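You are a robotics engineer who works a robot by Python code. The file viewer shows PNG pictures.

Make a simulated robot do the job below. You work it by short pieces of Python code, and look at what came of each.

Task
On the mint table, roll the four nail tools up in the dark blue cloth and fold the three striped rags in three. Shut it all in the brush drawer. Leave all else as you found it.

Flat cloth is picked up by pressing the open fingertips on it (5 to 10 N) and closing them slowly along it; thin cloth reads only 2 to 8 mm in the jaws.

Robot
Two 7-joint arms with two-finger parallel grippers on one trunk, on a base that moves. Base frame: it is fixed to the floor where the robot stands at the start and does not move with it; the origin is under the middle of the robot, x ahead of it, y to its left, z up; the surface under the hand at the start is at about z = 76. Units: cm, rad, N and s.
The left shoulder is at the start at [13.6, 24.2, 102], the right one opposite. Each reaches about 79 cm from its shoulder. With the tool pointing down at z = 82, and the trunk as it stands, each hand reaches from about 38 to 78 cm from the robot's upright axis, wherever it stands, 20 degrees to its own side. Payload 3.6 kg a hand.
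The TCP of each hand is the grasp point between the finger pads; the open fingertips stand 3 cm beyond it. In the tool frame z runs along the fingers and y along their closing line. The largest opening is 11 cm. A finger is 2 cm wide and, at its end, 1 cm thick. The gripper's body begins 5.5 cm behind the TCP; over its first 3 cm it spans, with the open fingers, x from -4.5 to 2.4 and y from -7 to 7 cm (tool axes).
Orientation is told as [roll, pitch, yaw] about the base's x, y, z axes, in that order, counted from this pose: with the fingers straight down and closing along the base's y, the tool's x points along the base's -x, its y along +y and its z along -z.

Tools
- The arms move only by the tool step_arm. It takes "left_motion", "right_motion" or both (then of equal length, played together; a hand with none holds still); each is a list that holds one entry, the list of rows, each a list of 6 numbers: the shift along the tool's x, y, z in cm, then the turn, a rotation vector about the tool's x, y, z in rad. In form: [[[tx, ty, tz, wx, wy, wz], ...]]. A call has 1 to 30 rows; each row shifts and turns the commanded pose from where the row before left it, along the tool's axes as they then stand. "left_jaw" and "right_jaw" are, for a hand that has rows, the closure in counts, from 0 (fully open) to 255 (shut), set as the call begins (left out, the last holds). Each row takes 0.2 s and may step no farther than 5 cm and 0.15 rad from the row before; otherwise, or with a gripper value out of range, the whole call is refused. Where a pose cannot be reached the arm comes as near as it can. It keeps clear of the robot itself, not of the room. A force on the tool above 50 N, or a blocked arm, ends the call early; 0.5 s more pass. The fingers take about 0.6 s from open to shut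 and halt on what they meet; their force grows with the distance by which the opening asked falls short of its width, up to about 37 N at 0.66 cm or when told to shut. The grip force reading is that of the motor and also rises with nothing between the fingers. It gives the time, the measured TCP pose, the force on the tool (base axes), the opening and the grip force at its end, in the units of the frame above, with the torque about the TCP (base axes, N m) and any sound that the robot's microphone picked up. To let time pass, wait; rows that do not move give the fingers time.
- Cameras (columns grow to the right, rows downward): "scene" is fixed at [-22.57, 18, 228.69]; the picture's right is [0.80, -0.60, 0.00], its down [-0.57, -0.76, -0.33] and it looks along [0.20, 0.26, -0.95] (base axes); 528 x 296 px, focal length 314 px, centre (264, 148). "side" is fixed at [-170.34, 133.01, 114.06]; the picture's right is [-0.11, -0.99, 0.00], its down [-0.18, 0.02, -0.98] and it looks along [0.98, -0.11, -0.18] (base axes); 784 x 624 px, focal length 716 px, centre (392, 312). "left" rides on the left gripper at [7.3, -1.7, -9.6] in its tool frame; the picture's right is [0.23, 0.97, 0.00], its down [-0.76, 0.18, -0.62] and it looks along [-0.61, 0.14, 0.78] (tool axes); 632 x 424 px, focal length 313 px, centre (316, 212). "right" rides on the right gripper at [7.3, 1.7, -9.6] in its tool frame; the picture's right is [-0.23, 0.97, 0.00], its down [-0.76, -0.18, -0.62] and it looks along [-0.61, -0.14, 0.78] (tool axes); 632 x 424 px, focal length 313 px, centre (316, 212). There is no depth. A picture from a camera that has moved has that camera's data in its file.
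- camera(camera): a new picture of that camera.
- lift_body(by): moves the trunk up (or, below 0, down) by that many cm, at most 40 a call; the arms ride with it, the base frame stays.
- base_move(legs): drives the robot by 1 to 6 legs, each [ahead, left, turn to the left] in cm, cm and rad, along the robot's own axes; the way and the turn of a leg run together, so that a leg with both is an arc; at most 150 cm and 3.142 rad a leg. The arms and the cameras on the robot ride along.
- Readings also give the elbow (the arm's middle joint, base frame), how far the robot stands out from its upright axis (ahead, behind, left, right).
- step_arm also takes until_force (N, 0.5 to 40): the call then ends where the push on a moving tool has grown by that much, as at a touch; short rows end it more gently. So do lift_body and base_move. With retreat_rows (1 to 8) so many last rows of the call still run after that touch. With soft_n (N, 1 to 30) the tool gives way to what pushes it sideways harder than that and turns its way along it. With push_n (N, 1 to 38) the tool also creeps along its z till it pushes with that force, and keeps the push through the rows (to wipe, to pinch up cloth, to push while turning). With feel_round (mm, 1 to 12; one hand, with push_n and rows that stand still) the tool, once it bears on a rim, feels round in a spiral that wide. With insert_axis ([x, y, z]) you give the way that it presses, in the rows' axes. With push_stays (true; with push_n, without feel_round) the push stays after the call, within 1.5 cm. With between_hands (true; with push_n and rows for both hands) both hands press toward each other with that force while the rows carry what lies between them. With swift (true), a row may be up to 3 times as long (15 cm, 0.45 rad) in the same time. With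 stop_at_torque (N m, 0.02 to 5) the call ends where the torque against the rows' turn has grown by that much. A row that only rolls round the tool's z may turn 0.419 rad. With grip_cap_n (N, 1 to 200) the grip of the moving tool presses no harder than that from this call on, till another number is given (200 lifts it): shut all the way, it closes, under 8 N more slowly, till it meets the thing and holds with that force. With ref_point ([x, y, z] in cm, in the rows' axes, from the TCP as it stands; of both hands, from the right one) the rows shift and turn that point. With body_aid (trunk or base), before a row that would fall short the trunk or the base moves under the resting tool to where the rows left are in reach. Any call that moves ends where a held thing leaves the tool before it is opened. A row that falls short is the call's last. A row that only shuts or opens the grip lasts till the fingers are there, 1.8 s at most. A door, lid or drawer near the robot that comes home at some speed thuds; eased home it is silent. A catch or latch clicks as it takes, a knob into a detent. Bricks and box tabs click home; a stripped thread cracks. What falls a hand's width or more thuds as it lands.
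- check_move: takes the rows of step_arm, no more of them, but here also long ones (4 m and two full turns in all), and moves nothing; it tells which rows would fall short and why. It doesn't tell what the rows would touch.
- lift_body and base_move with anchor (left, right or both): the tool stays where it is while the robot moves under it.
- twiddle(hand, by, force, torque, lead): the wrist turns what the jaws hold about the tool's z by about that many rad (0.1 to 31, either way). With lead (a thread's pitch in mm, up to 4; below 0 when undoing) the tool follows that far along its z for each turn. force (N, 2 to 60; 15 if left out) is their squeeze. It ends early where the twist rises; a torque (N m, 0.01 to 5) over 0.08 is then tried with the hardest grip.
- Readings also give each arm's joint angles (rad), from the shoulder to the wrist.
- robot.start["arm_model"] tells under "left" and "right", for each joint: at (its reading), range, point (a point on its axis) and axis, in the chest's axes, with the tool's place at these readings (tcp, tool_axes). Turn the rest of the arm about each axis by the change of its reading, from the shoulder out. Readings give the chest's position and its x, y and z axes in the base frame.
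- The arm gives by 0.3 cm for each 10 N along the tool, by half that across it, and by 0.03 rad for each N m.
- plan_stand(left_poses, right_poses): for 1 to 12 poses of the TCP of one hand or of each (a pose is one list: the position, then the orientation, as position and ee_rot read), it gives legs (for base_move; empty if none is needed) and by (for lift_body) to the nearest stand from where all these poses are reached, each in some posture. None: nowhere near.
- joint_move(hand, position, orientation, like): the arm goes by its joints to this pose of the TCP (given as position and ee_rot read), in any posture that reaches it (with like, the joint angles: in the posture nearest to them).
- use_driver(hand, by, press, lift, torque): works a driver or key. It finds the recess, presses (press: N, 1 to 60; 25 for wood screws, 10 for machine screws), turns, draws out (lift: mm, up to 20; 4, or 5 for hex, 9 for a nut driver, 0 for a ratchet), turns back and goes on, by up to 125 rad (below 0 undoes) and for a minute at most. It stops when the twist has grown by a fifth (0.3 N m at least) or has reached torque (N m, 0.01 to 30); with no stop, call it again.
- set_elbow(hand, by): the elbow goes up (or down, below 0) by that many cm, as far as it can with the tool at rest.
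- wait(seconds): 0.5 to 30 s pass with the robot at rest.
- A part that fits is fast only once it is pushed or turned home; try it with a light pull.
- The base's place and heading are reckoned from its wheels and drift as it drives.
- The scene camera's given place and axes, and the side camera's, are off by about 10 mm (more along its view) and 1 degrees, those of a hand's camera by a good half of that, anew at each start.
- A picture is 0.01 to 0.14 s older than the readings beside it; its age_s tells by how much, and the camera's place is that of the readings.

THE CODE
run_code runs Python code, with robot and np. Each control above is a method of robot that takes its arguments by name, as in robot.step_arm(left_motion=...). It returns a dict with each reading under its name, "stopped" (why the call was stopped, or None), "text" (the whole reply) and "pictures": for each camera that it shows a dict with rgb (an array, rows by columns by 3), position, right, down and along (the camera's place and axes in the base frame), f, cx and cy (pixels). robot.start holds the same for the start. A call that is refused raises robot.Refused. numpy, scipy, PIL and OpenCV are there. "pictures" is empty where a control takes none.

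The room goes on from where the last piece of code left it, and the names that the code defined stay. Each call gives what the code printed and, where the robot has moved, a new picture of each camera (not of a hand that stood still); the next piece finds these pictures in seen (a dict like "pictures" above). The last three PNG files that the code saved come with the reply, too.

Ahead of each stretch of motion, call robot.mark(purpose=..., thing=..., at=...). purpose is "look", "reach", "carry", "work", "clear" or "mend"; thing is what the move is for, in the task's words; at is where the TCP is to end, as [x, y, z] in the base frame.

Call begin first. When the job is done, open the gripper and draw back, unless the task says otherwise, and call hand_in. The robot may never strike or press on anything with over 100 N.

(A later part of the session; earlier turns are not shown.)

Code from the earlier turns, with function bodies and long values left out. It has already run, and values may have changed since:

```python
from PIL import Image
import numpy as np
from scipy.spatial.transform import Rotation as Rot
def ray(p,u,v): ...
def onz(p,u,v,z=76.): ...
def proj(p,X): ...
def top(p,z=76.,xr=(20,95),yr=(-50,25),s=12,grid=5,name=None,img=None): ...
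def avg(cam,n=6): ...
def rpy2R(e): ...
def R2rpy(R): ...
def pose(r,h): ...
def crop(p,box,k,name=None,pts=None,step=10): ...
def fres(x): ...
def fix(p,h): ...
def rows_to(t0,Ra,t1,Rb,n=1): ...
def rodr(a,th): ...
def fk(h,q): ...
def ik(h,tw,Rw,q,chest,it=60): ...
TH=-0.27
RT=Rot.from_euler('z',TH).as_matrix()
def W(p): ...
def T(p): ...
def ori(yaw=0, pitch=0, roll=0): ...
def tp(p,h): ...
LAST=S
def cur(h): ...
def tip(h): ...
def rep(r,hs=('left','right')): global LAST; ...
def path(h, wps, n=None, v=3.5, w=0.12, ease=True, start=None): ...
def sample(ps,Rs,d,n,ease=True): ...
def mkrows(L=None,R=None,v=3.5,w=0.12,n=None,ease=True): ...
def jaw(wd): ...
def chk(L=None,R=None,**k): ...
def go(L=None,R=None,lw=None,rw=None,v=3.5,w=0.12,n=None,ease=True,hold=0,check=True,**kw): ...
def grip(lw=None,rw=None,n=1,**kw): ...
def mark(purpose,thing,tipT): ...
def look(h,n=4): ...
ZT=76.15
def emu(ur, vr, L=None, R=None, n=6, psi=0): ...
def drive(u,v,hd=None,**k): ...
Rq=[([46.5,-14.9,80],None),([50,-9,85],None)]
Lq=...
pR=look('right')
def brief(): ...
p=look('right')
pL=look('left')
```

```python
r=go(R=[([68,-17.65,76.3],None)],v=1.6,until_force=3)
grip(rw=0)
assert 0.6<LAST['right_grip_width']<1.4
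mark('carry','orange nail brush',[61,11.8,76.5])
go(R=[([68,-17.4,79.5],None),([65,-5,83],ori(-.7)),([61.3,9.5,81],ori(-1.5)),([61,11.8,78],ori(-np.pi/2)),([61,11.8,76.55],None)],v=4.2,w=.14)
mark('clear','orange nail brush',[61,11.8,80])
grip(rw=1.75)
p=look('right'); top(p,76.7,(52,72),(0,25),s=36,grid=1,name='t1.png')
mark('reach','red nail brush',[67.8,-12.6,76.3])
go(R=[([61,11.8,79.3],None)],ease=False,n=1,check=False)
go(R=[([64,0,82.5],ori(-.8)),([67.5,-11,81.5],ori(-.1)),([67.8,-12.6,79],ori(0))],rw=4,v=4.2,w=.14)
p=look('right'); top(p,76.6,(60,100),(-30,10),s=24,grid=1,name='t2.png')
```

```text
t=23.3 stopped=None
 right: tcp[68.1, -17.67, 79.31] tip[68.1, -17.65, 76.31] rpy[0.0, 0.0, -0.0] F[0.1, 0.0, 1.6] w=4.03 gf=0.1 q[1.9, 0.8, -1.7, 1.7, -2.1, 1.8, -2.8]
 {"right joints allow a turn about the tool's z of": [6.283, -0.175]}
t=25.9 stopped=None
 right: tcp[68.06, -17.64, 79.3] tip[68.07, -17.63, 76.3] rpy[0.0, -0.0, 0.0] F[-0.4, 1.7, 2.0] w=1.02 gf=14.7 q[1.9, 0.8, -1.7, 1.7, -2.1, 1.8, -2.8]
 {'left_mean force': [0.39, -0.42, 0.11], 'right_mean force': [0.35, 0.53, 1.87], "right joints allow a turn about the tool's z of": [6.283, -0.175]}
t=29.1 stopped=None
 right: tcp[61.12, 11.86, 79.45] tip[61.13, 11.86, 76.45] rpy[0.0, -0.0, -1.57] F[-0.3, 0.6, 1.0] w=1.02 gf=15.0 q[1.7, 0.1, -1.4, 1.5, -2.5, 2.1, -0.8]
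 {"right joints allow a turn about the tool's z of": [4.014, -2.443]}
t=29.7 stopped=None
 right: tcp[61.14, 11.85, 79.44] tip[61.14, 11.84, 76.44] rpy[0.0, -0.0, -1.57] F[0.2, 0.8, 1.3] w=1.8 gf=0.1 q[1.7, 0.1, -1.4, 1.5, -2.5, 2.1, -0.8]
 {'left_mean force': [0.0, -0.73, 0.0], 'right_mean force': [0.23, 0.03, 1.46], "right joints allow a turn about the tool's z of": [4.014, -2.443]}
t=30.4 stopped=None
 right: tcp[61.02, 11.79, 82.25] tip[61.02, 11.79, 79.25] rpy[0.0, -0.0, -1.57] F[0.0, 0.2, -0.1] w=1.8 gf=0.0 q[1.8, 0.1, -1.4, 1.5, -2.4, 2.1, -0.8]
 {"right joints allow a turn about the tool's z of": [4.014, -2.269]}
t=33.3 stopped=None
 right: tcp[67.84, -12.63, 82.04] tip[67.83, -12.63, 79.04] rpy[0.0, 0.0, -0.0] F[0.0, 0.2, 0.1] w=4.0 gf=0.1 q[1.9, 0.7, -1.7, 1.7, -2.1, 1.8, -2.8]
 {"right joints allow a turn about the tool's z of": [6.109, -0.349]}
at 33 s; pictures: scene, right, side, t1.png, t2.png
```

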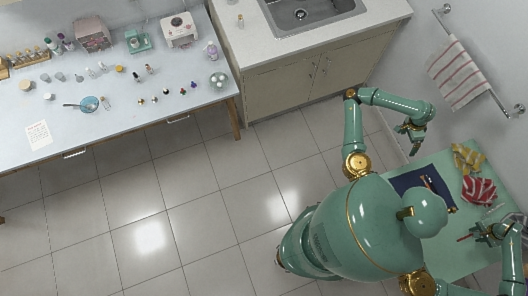

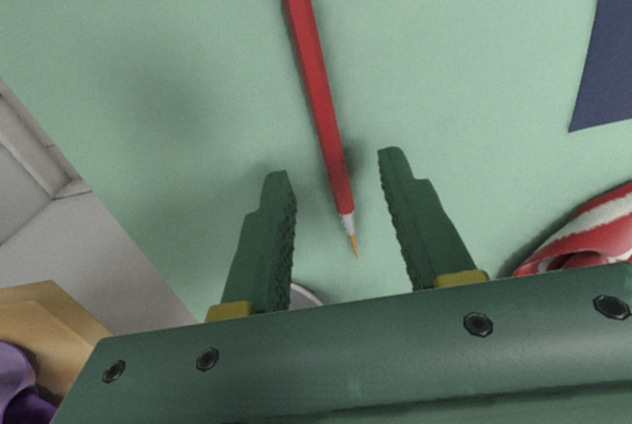

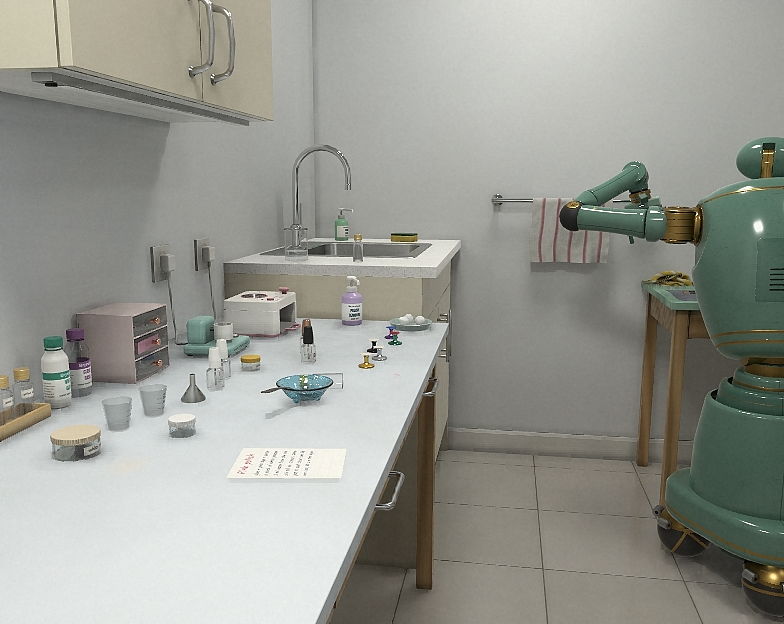

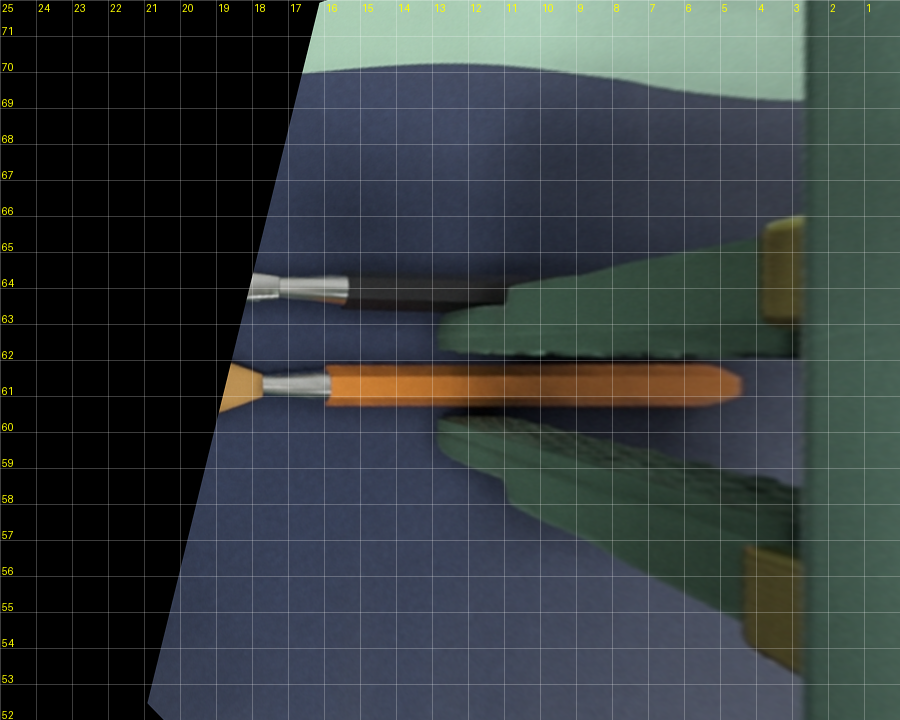

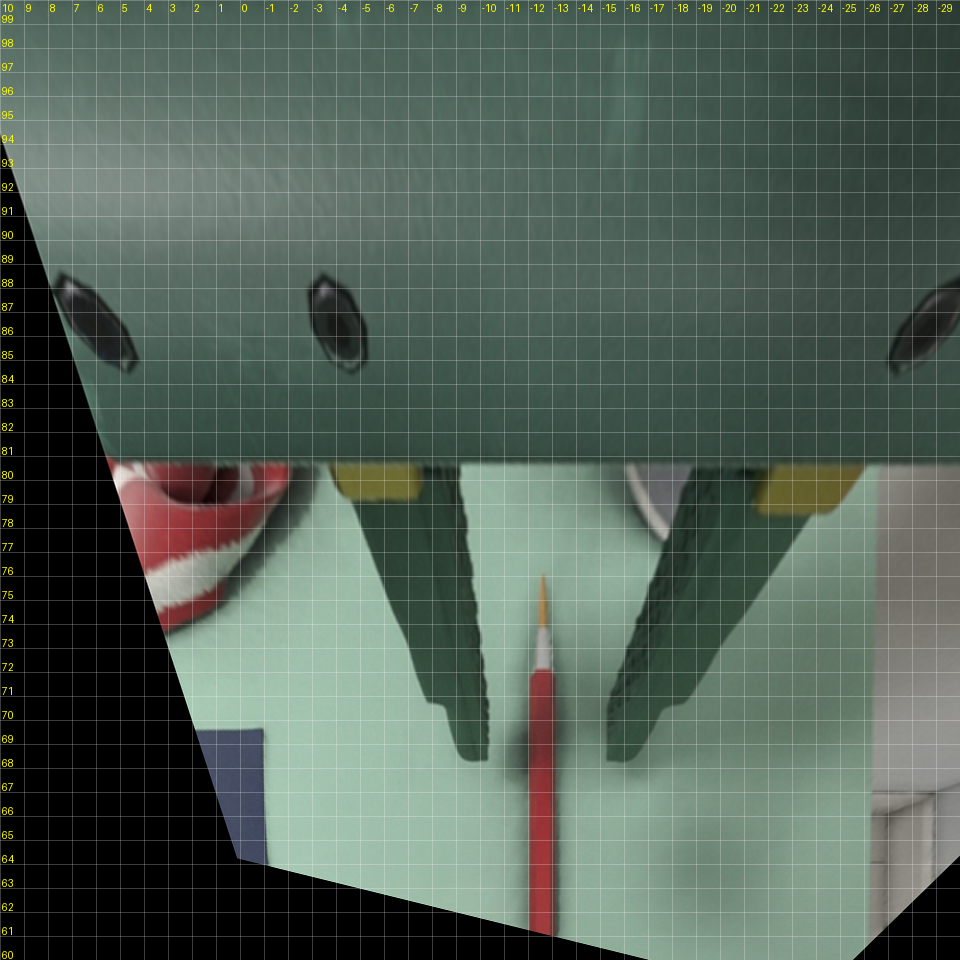

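```python
r=go(R=[([67.8,-12.55,76.35],None)],v=1.3,ease=False)
grip(rw=0)
assert 0.6<LAST['right_grip_width']<1.4
mark('carry','red nail brush',[60,12.3,76.7])
go(R=[([67.6,-12.3,79.5],None),([62,-2,82],ori(-.75)),([58.6,10.5,80.5],ori(-1.5)),([58.4,12.4,77.8],ori(-np.pi/2)),([58.5,12.4,76.85],None)],v=4.2,w=.14)
go(R=[([60.05,12.4,76.8],None)],v=.5,ease=False)
mark('clear','red nail brush',[60,12.4,80])
grip(rw=1.7)
p=look('right'); top(p,76.7,(52,72),(0,25),s=36,grid=1,name='t1.png')
mark('reach','silver nail tool',[84,-7,76.3])
go(R=[([60.05,12.4,79.6],None),([67,3,87],ori(-.8,-.1)),([76,-7,91],ori(-.1,-.25))],v=4.2,w=.14)
p=look('right'); top(p,77,(62,102),(-30,20),s=20,grid=2,name='t2.png'); Image.fromarray(p['rgb']).resize((1264,848),Image.BICUBIC).save('t3.png')
```

```text
t=34.3 stopped=None
 right: tcp[67.83, -12.53, 79.33] tip[67.82, -12.53, 76.33] rpy[0.0, 0.0, -0.01] F[0.1, 0.3, 0.1] w=4.0 gf=0.0 q[1.9, 0.7, -1.7, 1.7, -2.1, 1.8, -2.7]
 {"right joints allow a turn about the tool's z of": [6.109, -0.349]}
t=36.9 stopped=None
 right: tcp[67.73, -12.54, 79.37] tip[67.72, -12.54, 76.37] rpy[-0.0, 0.0, 0.0] F[-0.1, 0.2, 0.1] w=0.99 gf=16.4 q[1.9, 0.7, -1.7, 1.7, -2.1, 1.8, -2.7]
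 {'left_mean force': [0.22, 0.07, -0.01], 'right_mean force': [0.1, 0.17, 0.3], "right joints allow a turn about the tool's z of": [6.109, -0.349]}
t=40.2 stopped=None
 right: tcp[58.55, 12.5, 79.81] tip[58.54, 12.49, 76.81] rpy[-0.0, -0.0, -1.57] F[0.2, 0.1, 0.1] w=0.99 gf=17.2 q[1.7, 0.1, -1.4, 1.6, -2.5, 2.1, -0.8]
 {"right joints allow a turn about the tool's z of": [4.014, -2.443]}
t=41.4 stopped=None
 right: tcp[60.16, 12.41, 79.79] tip[60.15, 12.4, 76.79] rpy[-0.01, -0.0, -1.57] F[0.1, 0.0, -0.3] w=0.99 gf=16.0 q[1.7, 0.1, -1.4, 1.6, -2.5, 2.1, -0.8]
 {"right joints allow a turn about the tool's z of": [4.014, -2.443]}
t=42.2 stopped=None
 right: tcp[60.14, 12.38, 79.77] tip[60.12, 12.37, 76.77] rpy[-0.01, -0.0, -1.57] F[-0.0, 0.1, 0.1] w=1.71 gf=0.1 q[1.7, 0.1, -1.4, 1.6, -2.5, 2.1, -0.8]
 {'left_mean force': [0.47, -0.39, 0.02], 'right_mean force': [0.02, 0.16, -0.04], "right joints allow a turn about the tool's z of": [4.014, -2.443]}
t=45.3 stopped=None
 right: tcp[75.19, -7.07, 94.0] tip[75.95, -7.07, 91.1] rpy[0.03, -0.25, -0.11] F[0.6, -0.0, 0.5] w=1.71 gf=0.1 q[2.2, 0.5, -1.6, 1.4, -2.1, 1.8, -2.7]
 {"right joints allow a turn about the tool's z of": [5.934, -0.349]}
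at 45 s; pictures: scene, right, side, t1.png, t2.png, t3.png
```

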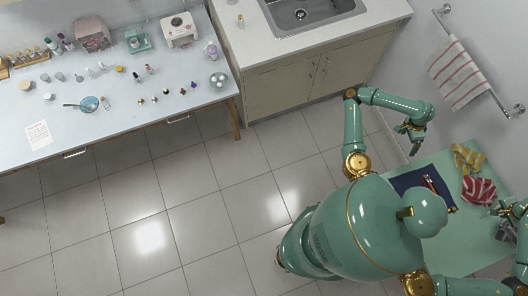

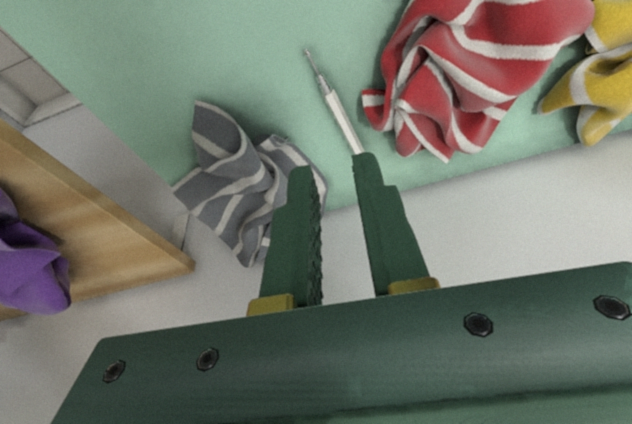

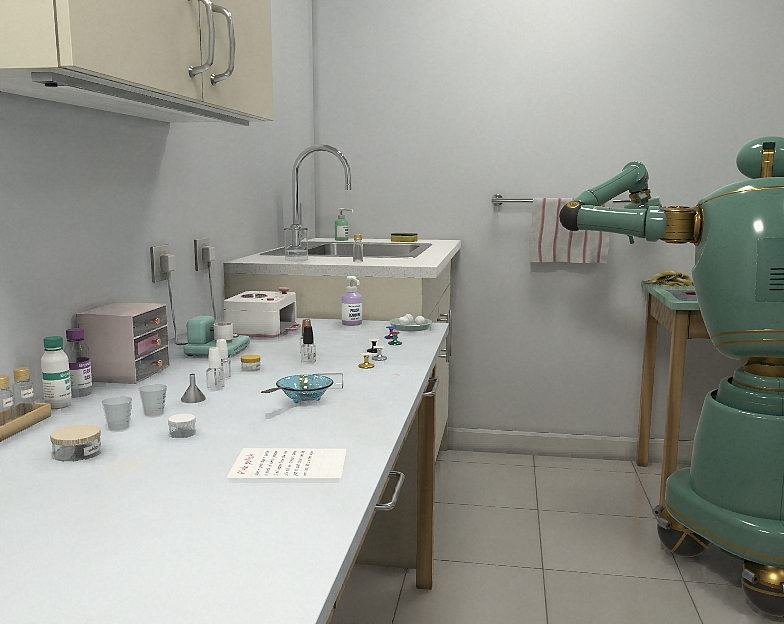

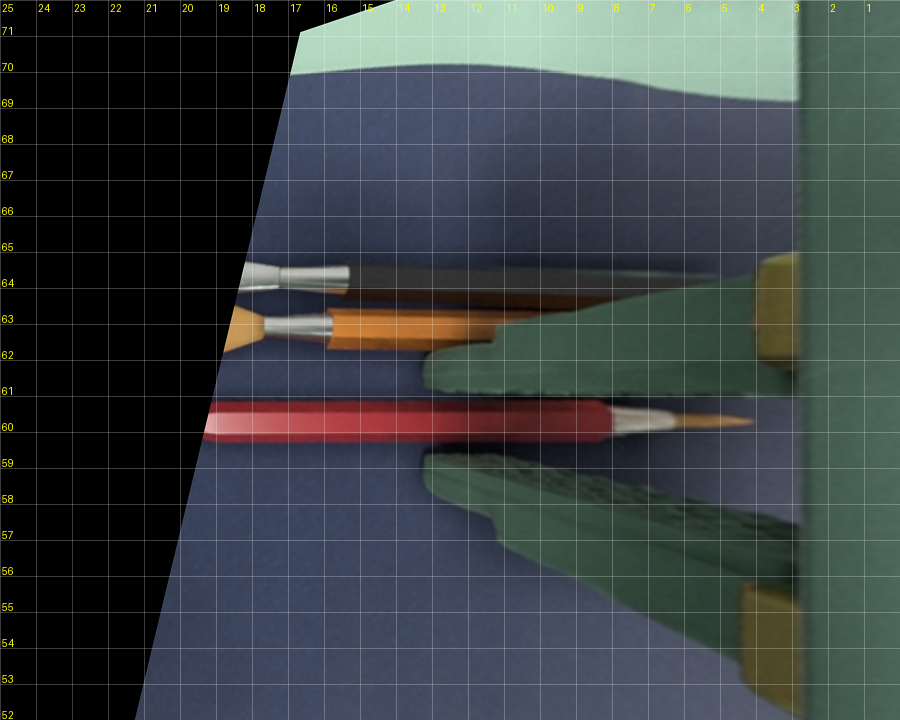

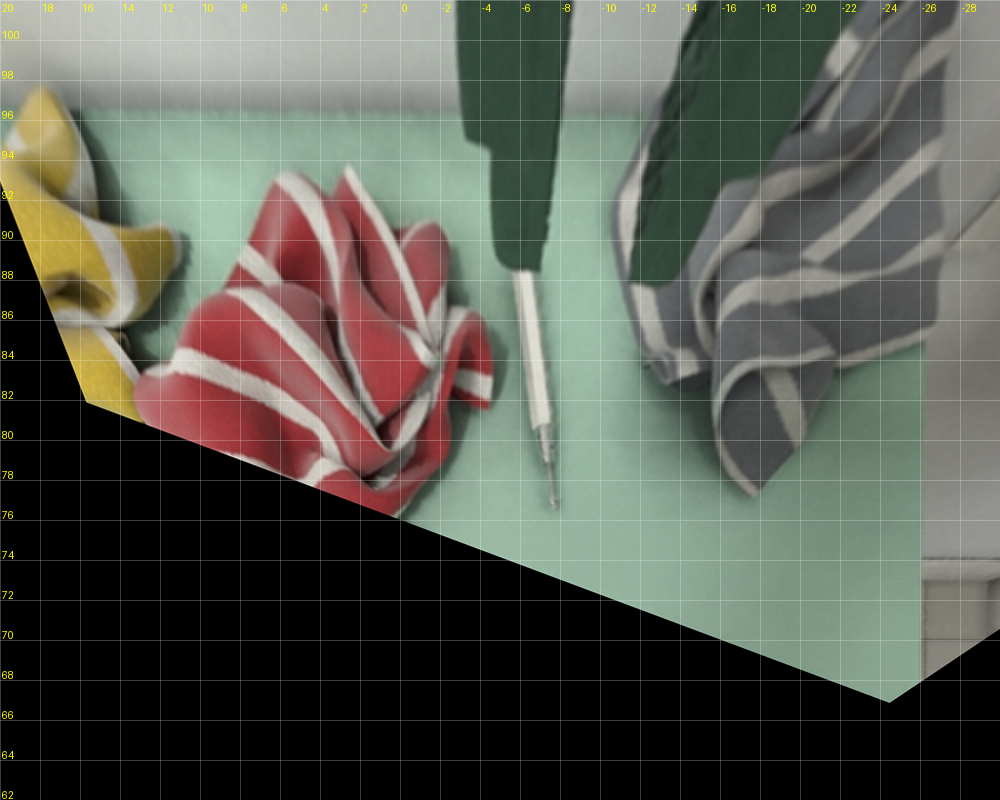

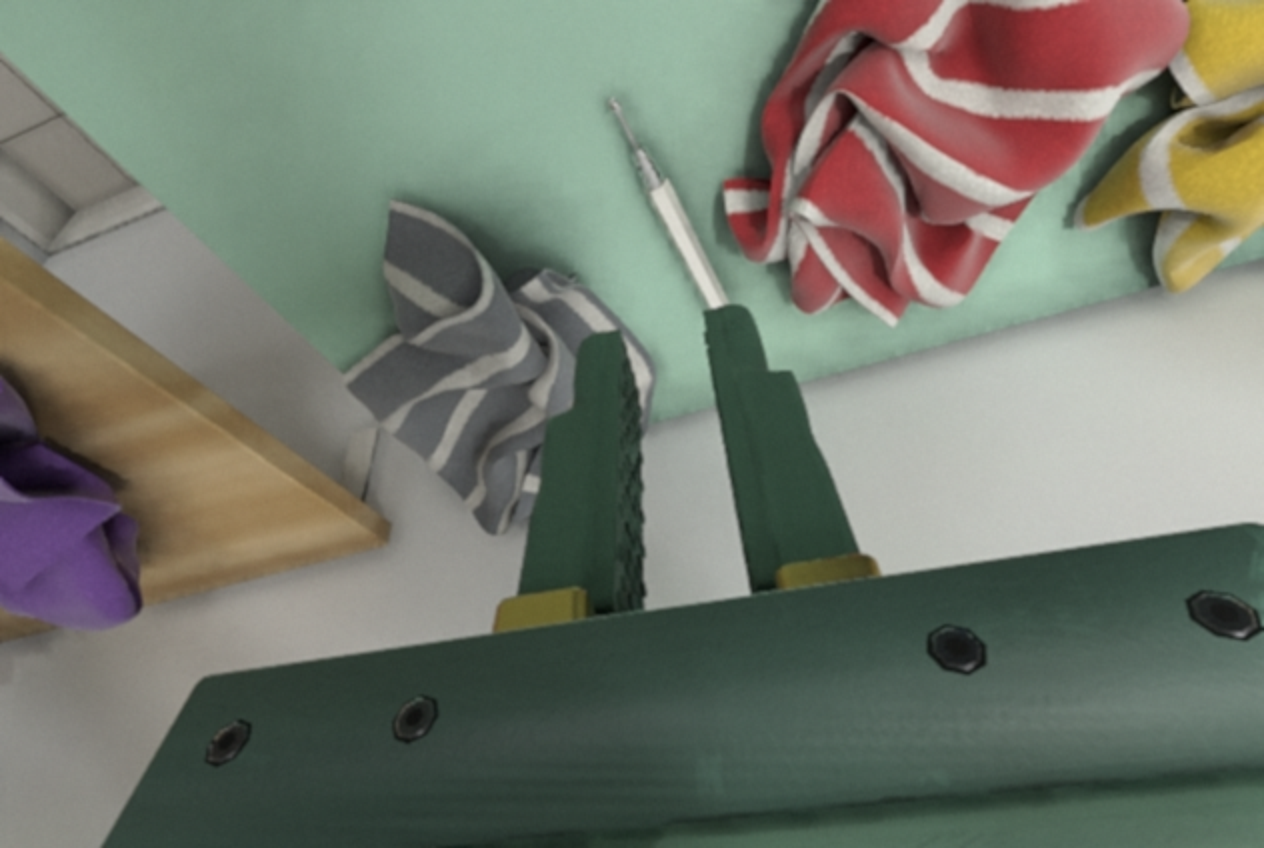

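```python
pRag=p
a,b=onz(p,306,51,76.6),onz(p,358,153,76.7); print(a,b)
for pit in(-.15,-.25,-.35):
    Rq=[([83,-6.9,82],ori(.1,pit)),([84.2,-6.75,76.5],None)]
    c=chk(R=Rq); print(pit,c)
    if 'short' not in c: break
PIT=pit
go(R=[([82.5,-6.9,83],ori(.1,pit)),([83.8,-6.8,79.5],None)],rw=2.3)
p=look('right'); top(p,76.6,(72,98),(-20,8),s=32,grid=1,name='t2.png')
```

```text
[76.8895171  -7.76153872 76.6       ] [88.57992638 -6.31793652 76.7       ]
-0.15 6 rows: right hand would fall short: row 4 (row 4: joint 7 at its end (1 is at the shoulder); short by 2.8 cm and 0.035 rad; another posture of the arm reaches the last pose; with body_aid the robot looks for a place from which the rows are in reach)
-0.25 6 rows: every row is in reach
t=46.9 stopped=None
 right: tcp[83.03, -6.77, 82.29] tip[83.76, -6.77, 79.38] rpy[-0.03, -0.24, 0.11] F[0.2, 0.1, 0.6] w=2.29 gf=0.0 q[1.9, 0.3, -1.7, 1.0, -2.1, 1.6, -3.0]
 {"right joints allow a turn about the tool's z of": [6.283, 0.0]}
at 47 s; pictures: scene, right, side, t2.png
```

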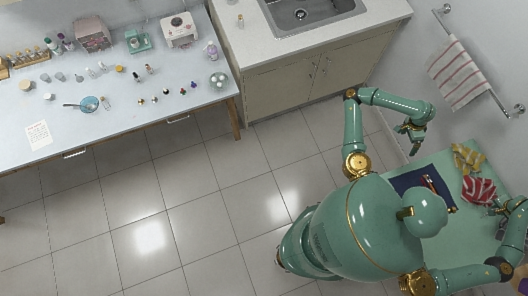

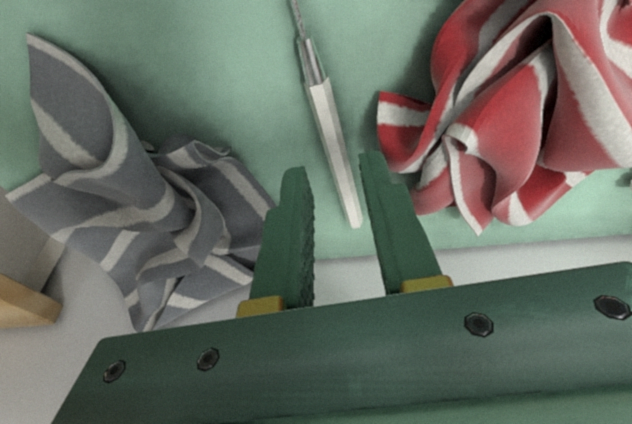

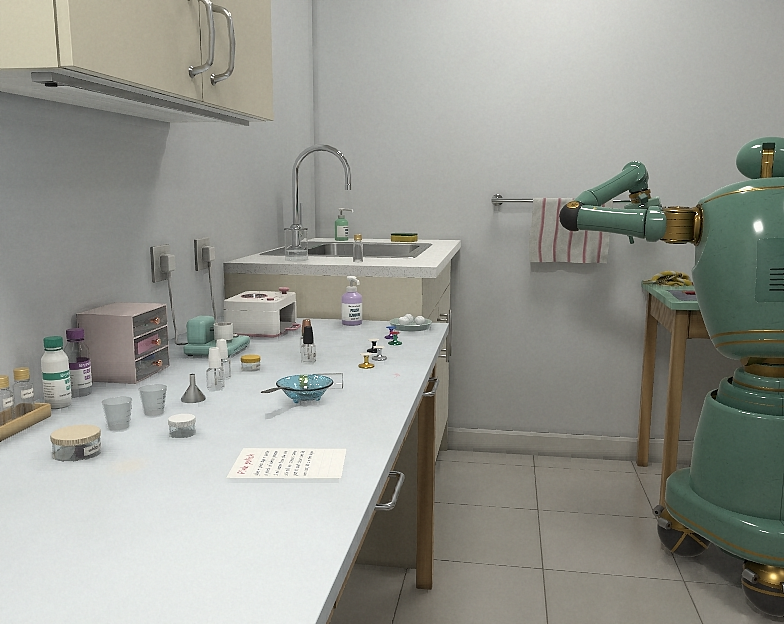

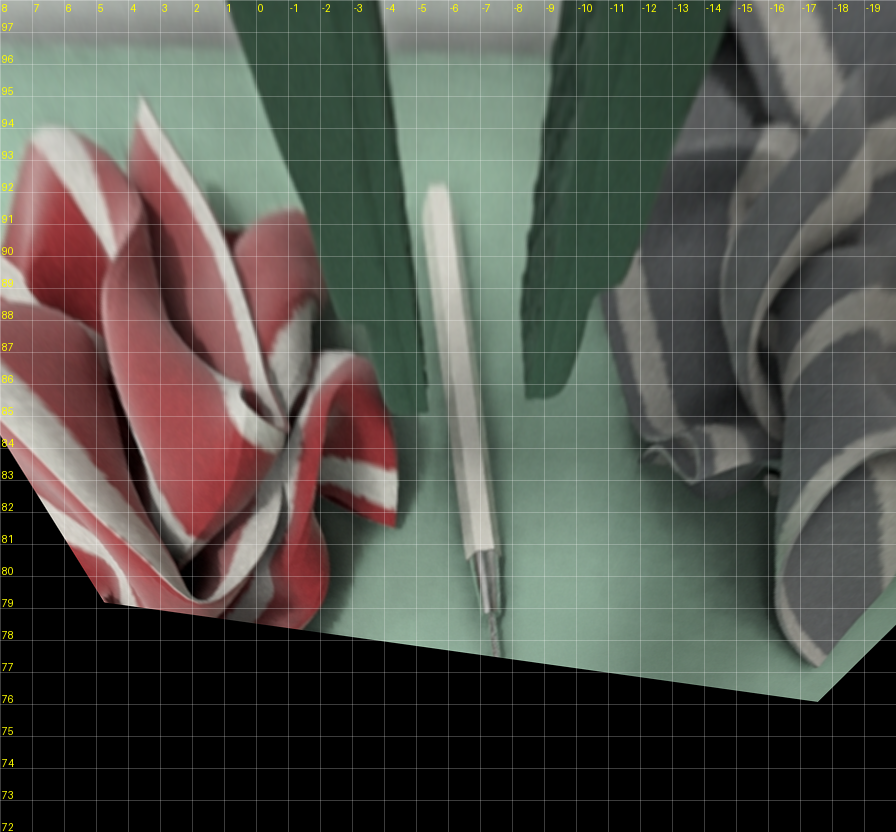

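```python
r=go(R=[([84.3,-6.6,76.45],None)],v=1.2,ease=False,until_force=3)
grip(rw=0)
assert 0.6<LAST['right_grip_width']<1.4
Rg=cur('right')[1]; rz=lambda a:Rot.from_euler('z',a).as_matrix()
mark('carry','white nail tool',[61.4,12.2,77.7])
go(R=[([83.5,-6.8,81],None),([80,-6.5,85],rz(-.15)@Rg),([68,3,84.5],rz(-1.)@Rg),([61.6,11.5,81],rz(-1.62)@Rg),([61.4,12.2,78.3],rz(-1.69)@Rg)],v=4.2,w=.14)
p=look('right'); top(p,76.8,(52,72),(0,25),s=36,grid=1,name='t1.png')
```

```text
t=48.5 stopped=None
 right: tcp[83.56, -6.62, 79.49] tip[84.3, -6.62, 76.58] rpy[-0.02, -0.25, 0.11] F[-0.0, 0.4, 2.2] w=2.29 gf=0.0 q[1.9, 0.3, -1.7, 0.9, -2.1, 1.5, -3.0]
 {"right joints allow a turn about the tool's z of": [6.283, 0.0]}
t=49.6 stopped=None
 right: tcp[83.54, -6.6, 79.46] tip[84.26, -6.59, 76.55] rpy[-0.02, -0.24, 0.11] F[-0.4, 0.7, 3.1] w=1.02 gf=12.9 q[1.9, 0.3, -1.7, 0.9, -2.1, 1.5, -3.0]
 {'left_mean force': [0.53, -0.66, -0.05], 'right_mean force': [0.68, 0.34, 2.28], "right joints allow a turn about the tool's z of": [6.283, 0.0]}
t=53.1 stopped=None
 right: tcp[61.54, 13.01, 81.04] tip[61.47, 12.28, 78.13] rpy[-0.02, -0.25, -1.58] F[0.0, 0.2, -0.6] w=1.02 gf=13.5 q[1.8, -0.1, -1.6, 1.3, -2.4, 2.2, -1.0]
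 {"right joints allow a turn about the tool's z of": [4.189, -2.094]}
at 53 s; pictures: scene, right, side, t1.png
```

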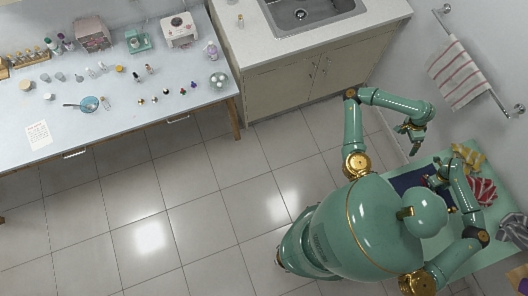

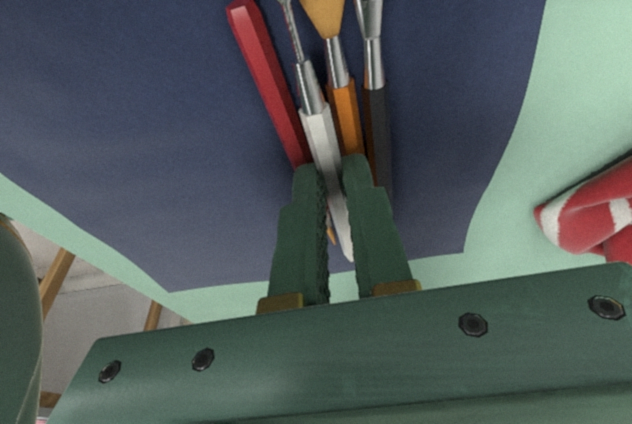

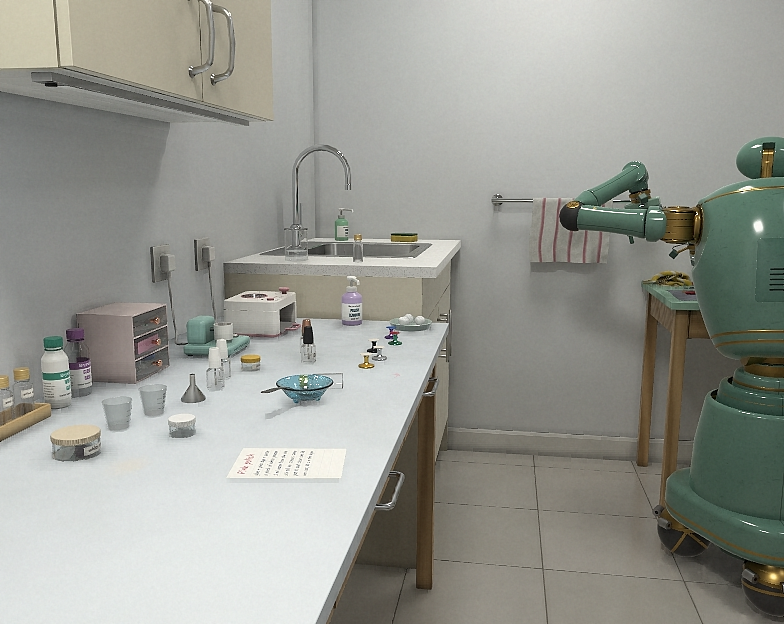

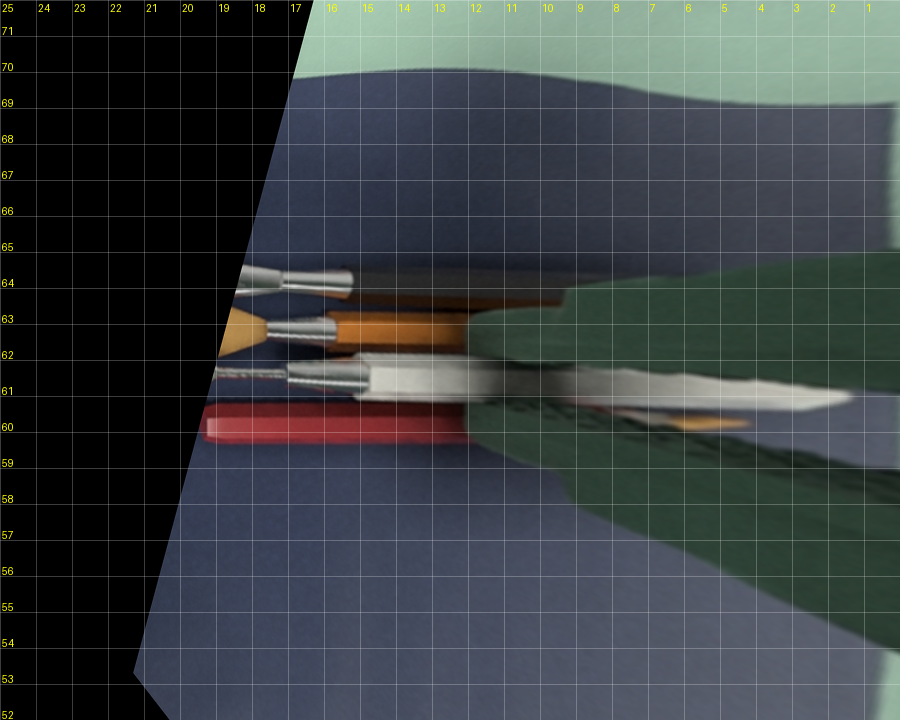

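```python
go(R=[([61.45,12.3,77.6],rz(.02)@cur('right')[1])],n=2,ease=False)
mark('clear','white nail tool',[61.4,12.3,80])
grip(rw=1.8)
mark('reach','dark blue cloth, far corners',[68.5,1.1,76.3])
go(R=[([61.5,12.3,80.5],None),([64,5,83],ori(-.8,-.1)),([67.5,1.1,81],ori(-.05))],
   L=[([53,33,94.5],None),([61,28,87],ori(-.15,0,-.15)),([67.5,22.2,81],ori(0))],rw=3,lw=3,v=4,w=.14)
pR=look('right'); pL=look('left')
top(pR,76.25,(55,80),(-8,32),s=28,grid=1,name='t1.png');top(pL,76.25,(55,80),(-8,32),s=28,grid=1,name='t2.png')
```

```text
t=53.7 stopped=None
 right: tcp[61.56, 13.06, 80.55] tip[61.5, 12.33, 77.64] rpy[-0.02, -0.25, -1.56] F[-0.2, 0.1, 0.2] w=1.02 gf=13.4 q[1.8, -0.1, -1.6, 1.3, -2.4, 2.2, -1.0]
 {"right joints allow a turn about the tool's z of": [4.189, -2.094]}
t=54.5 stopped=None
 right: tcp[61.54, 13.04, 80.52] tip[61.48, 12.31, 77.61] rpy[-0.02, -0.25, -1.56] F[0.1, 0.1, -0.1] w=1.8 gf=0.0 q[1.8, -0.1, -1.6, 1.3, -2.4, 2.2, -1.0]
 {'left_mean force': [0.51, -0.28, 0.2], 'right_mean force': [-0.01, 0.18, -0.01], "right joints allow a turn about the tool's z of": [4.189, -2.094]}
t=58.2 stopped=None
 left: tcp[67.42, 22.24, 83.97] tip[67.42, 22.23, 80.97] rpy[-0.0, 0.0, 0.0] F[0.4, 0.2, -0.3] w=3.01 gf=0.1 q[1.8, 0.6, -1.4, 1.7, 2.2, -2.1, 1.8]
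 right: tcp[67.5, 1.02, 84.04] tip[67.51, 1.03, 81.04] rpy[0.0, -0.0, -0.05] F[0.0, 0.0, -0.1] w=3.01 gf=0.0 q[2.0, 0.3, -1.6, 1.5, -2.1, 1.9, -2.5]
 {"left joints allow a turn about the tool's z of": [5.236, -1.92], "right joints allow a turn about the tool's z of": [5.934, -0.524]}
at 58 s; pictures: scene, right, left, side, t1.png, t2.png
```

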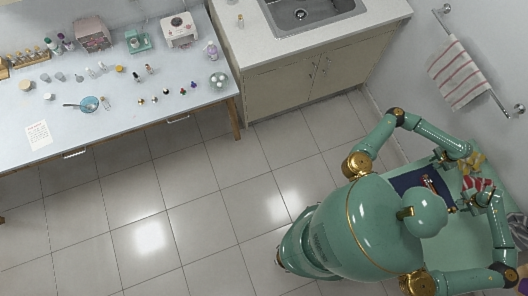

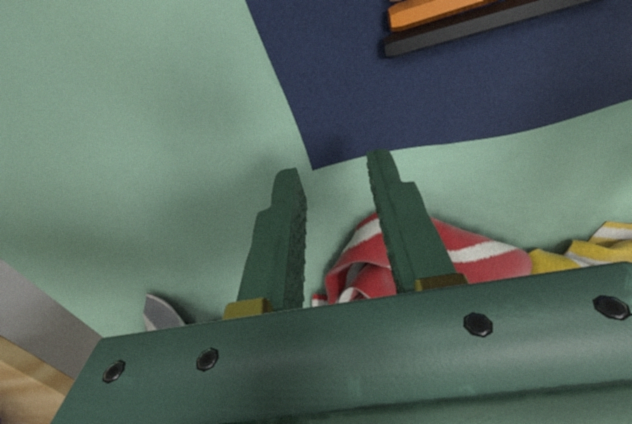

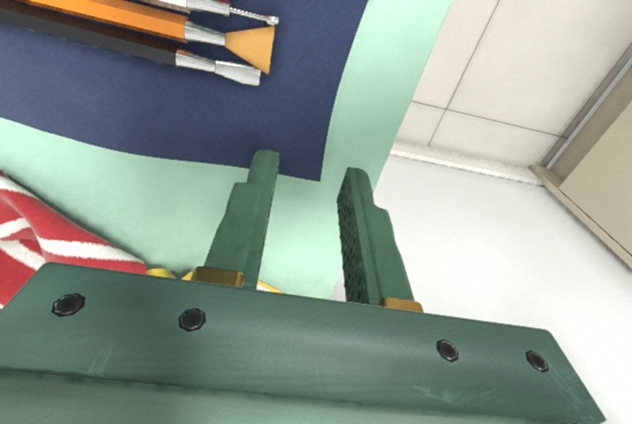

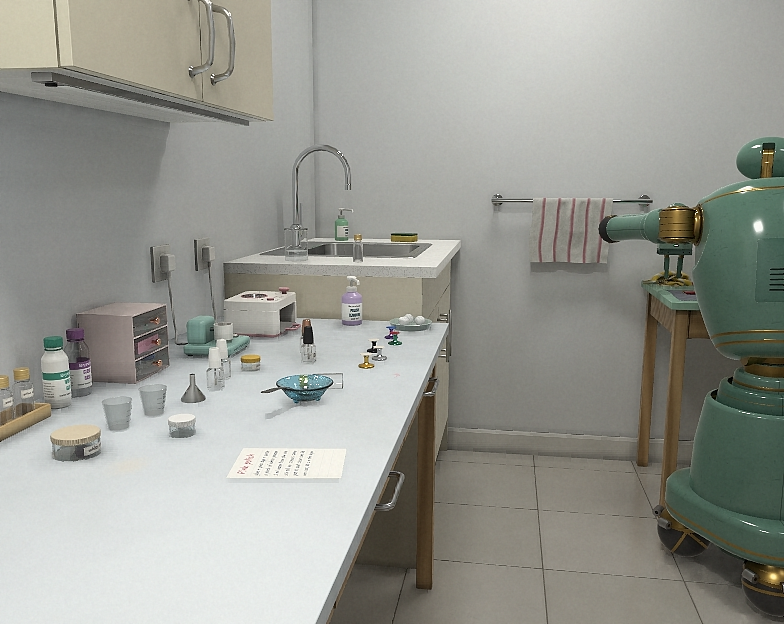

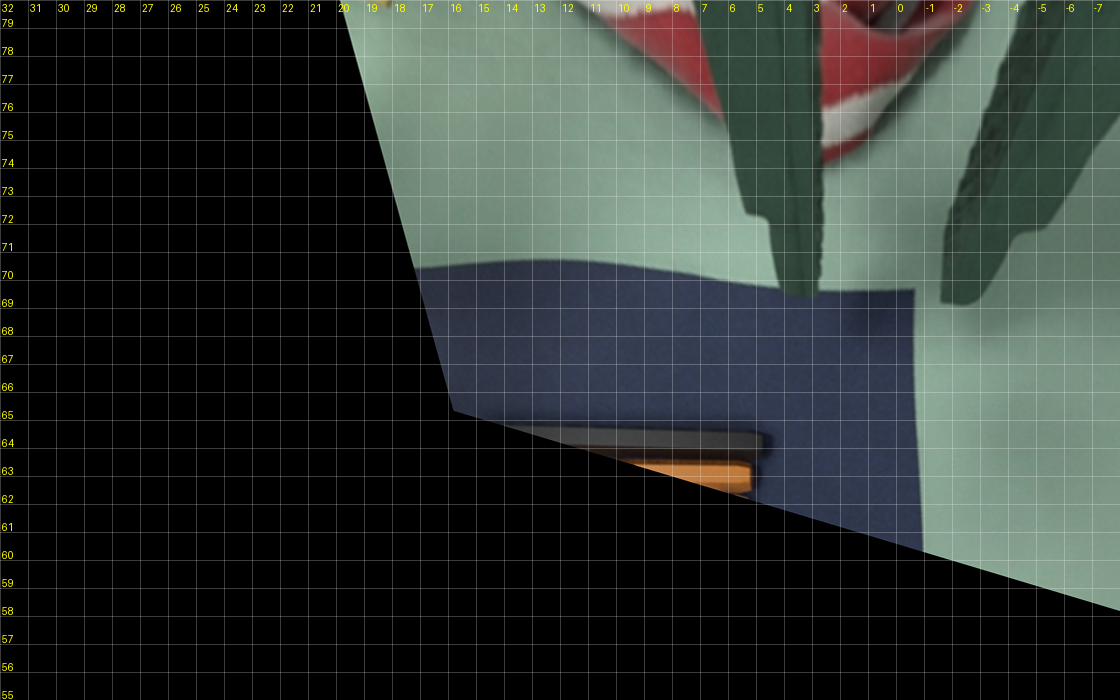

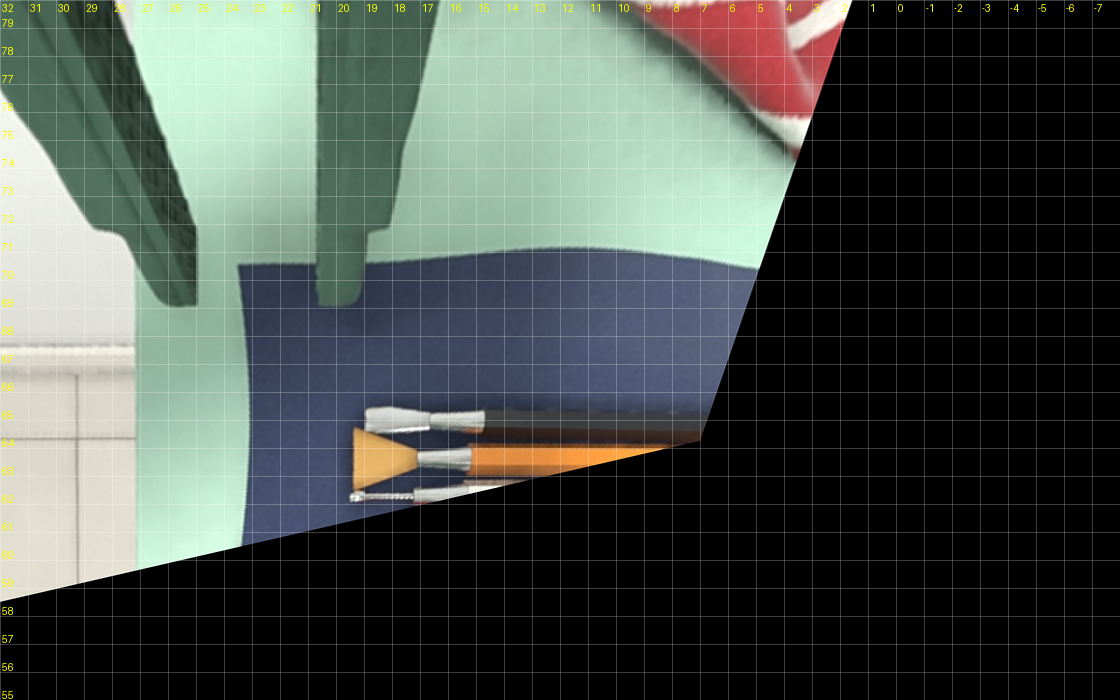

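```python
go(L=[([69.3,21.35,76.75],None)],R=[([68.5,1.4,76.7],ori(0))],v=1.6)
mark('work','dark blue cloth, far corners',[68.5,2.9,76.3])
r=grip(lw=3,rw=3,n=3,push_n=7)
pR=look('right',1); pL=look('left',1)
r=go(L=[(tip('left')+[0,-1.3,0],None)],R=[(tip('right')+[0,1.3,0],None)],n=7,ease=False,hold=3,lw=0,rw=0,push_n=7,grip_cap_n=18,check=False)
```

```text
t=59.5 stopped=None
 left: tcp[69.25, 21.34, 79.86] tip[69.24, 21.34, 76.86] rpy[-0.0, 0.0, 0.0] F[0.1, -0.3, 1.0] w=3.01 gf=0.0 q[1.7, 0.5, -1.3, 1.6, 2.1, -2.1, 1.7]
 right: tcp[68.52, 1.43, 79.68] tip[68.51, 1.41, 76.68] rpy[-0.0, 0.01, -0.0] F[0.1, 0.1, -0.1] w=3.01 gf=0.1 q[1.9, 0.3, -1.7, 1.5, -2.1, 1.8, -2.6]
 {"left joints allow a turn about the tool's z of": [5.061, -1.396], "right joints allow a turn about the tool's z of": [5.934, -0.524]}
t=60.4 stopped=None
 left: tcp[69.25, 21.33, 79.25] tip[69.26, 21.33, 76.25] rpy[-0.0, -0.0, 0.0] F[0.9, -0.8, 4.5] w=3.01 gf=0.0 q[1.6, 0.5, -1.3, 1.6, 2.0, -2.1, 1.7]
 right: tcp[68.47, 1.43, 79.43] tip[68.47, 1.43, 76.43] rpy[0.0, 0.0, -0.0] F[1.6, 0.1, 7.3] w=3.01 gf=0.1 q[1.9, 0.3, -1.7, 1.5, -2.1, 1.8, -2.5]
 {'left_mean force': [-0.08, -0.35, 1.11], 'right_mean force': [0.66, -0.19, 4.04], "left joints allow a turn about the tool's z of": [5.061, -1.396], "right joints allow a turn about the tool's z of": [5.934, -0.524]}
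t=62.6 stopped=None
 left: tcp[69.28, 19.97, 79.27] tip[69.28, 19.99, 76.27] rpy[0.0, 0.0, -0.0] F[-0.5, 1.4, 6.2] w=0.19 gf=19.5 q[1.7, 0.5, -1.3, 1.5, 2.1, -2.1, 1.7]
 right: tcp[68.41, 2.74, 79.41] tip[68.42, 2.71, 76.41] rpy[-0.01, -0.0, -0.0] F[-1.1, -1.3, 7.7] w=0.19 gf=18.9 q[1.9, 0.3, -1.7, 1.4, -2.1, 1.8, -2.5]
 {'left_mean force': [0.13, 1.58, 7.62], 'right_mean force': [-0.55, -1.48, 6.79], "left joints allow a turn about the tool's z of": [5.061, -1.396], "right joints allow a turn about the tool's z of": [5.934, -0.524]}
at 63 s; pictures: scene, right, left, side
```

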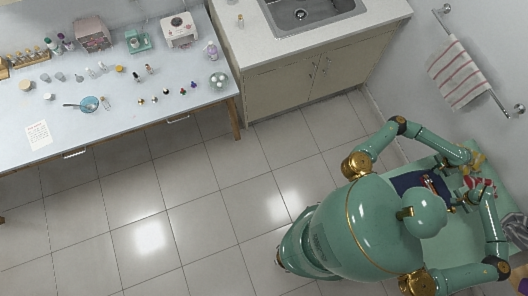

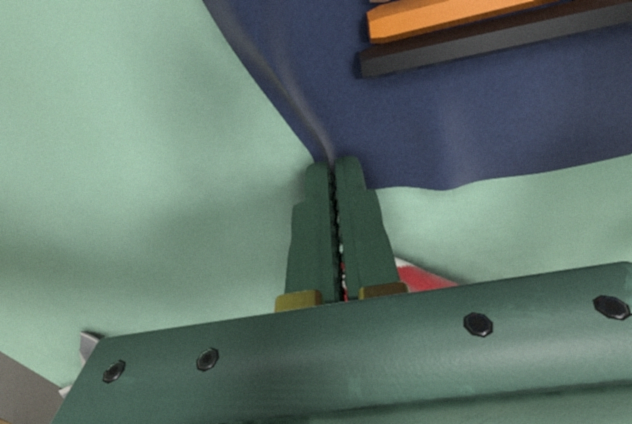

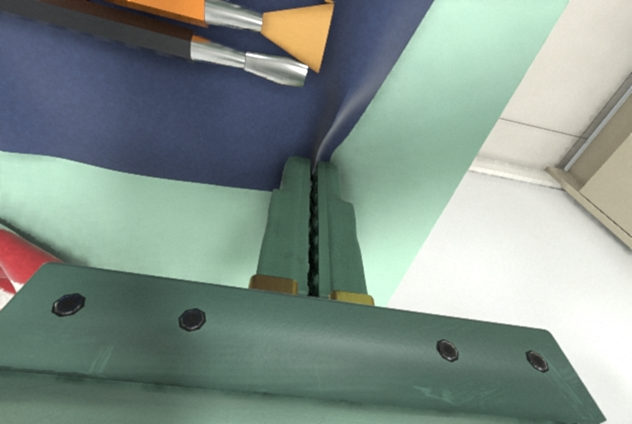

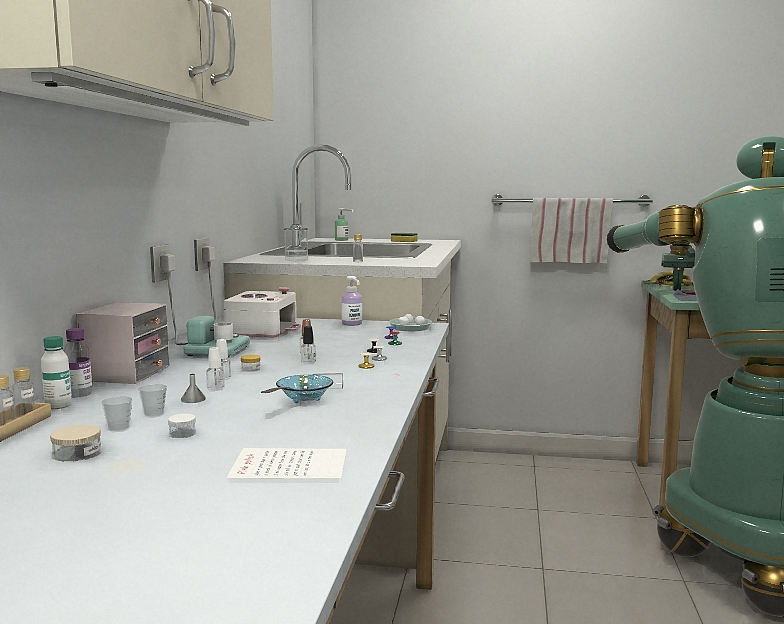

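```python
mark('work','dark blue cloth, first turn over the tools',[61.3,2.5,78.2])
def both(seq,vl,vr,dl=(0.6,0,-.1)):
    # seq: (u,z,pitch,extra spread)
    return dict(L=[(np.array([u,vl+s,z])+dl,ori(0,p)) for u,z,p,s in seq],R=[([u,vr-s,z],ori(0,p)) for u,z,p,s in seq])
go(**both([(67.8,78.4,-.15,.1),(65.6,80,-.35,.25),(63,79.6,-.52,.3),(61.2,78.5,-.62,.3)],19.98,2.72),v=1.1,w=.07)
pR=look('right'); pL=look('left')
top(pR,77,(50,75),(-8,32),s=28,grid=1,name='t1.png');top(pL,77,(50,75),(-8,32),s=28,grid=1,name='t2.png')
```

```text
t=65.1 stopped=None
 left: tcp[60.03, 20.27, 80.69] tip[61.78, 20.26, 78.25] rpy[-0.01, -0.62, 0.01] F[-0.6, -1.0, -0.6] w=0.19 gf=19.2 q[1.6, 0.7, -1.5, 2.4, 1.4, -2.1, 2.3]
 right: tcp[59.53, 2.39, 80.71] tip[61.26, 2.41, 78.26] rpy[0.01, -0.62, -0.0] F[0.6, -0.3, 0.2] w=0.19 gf=18.0 q[2.0, 0.3, -1.9, 2.2, -2.8, 1.8, -1.7]
 {"left joints allow a turn about the tool's z of": [5.411, -0.698], "right joints allow a turn about the tool's z of": [4.712, -2.269]}
at 66 s; pictures: scene, right, left, side, t1.png, t2.png
```

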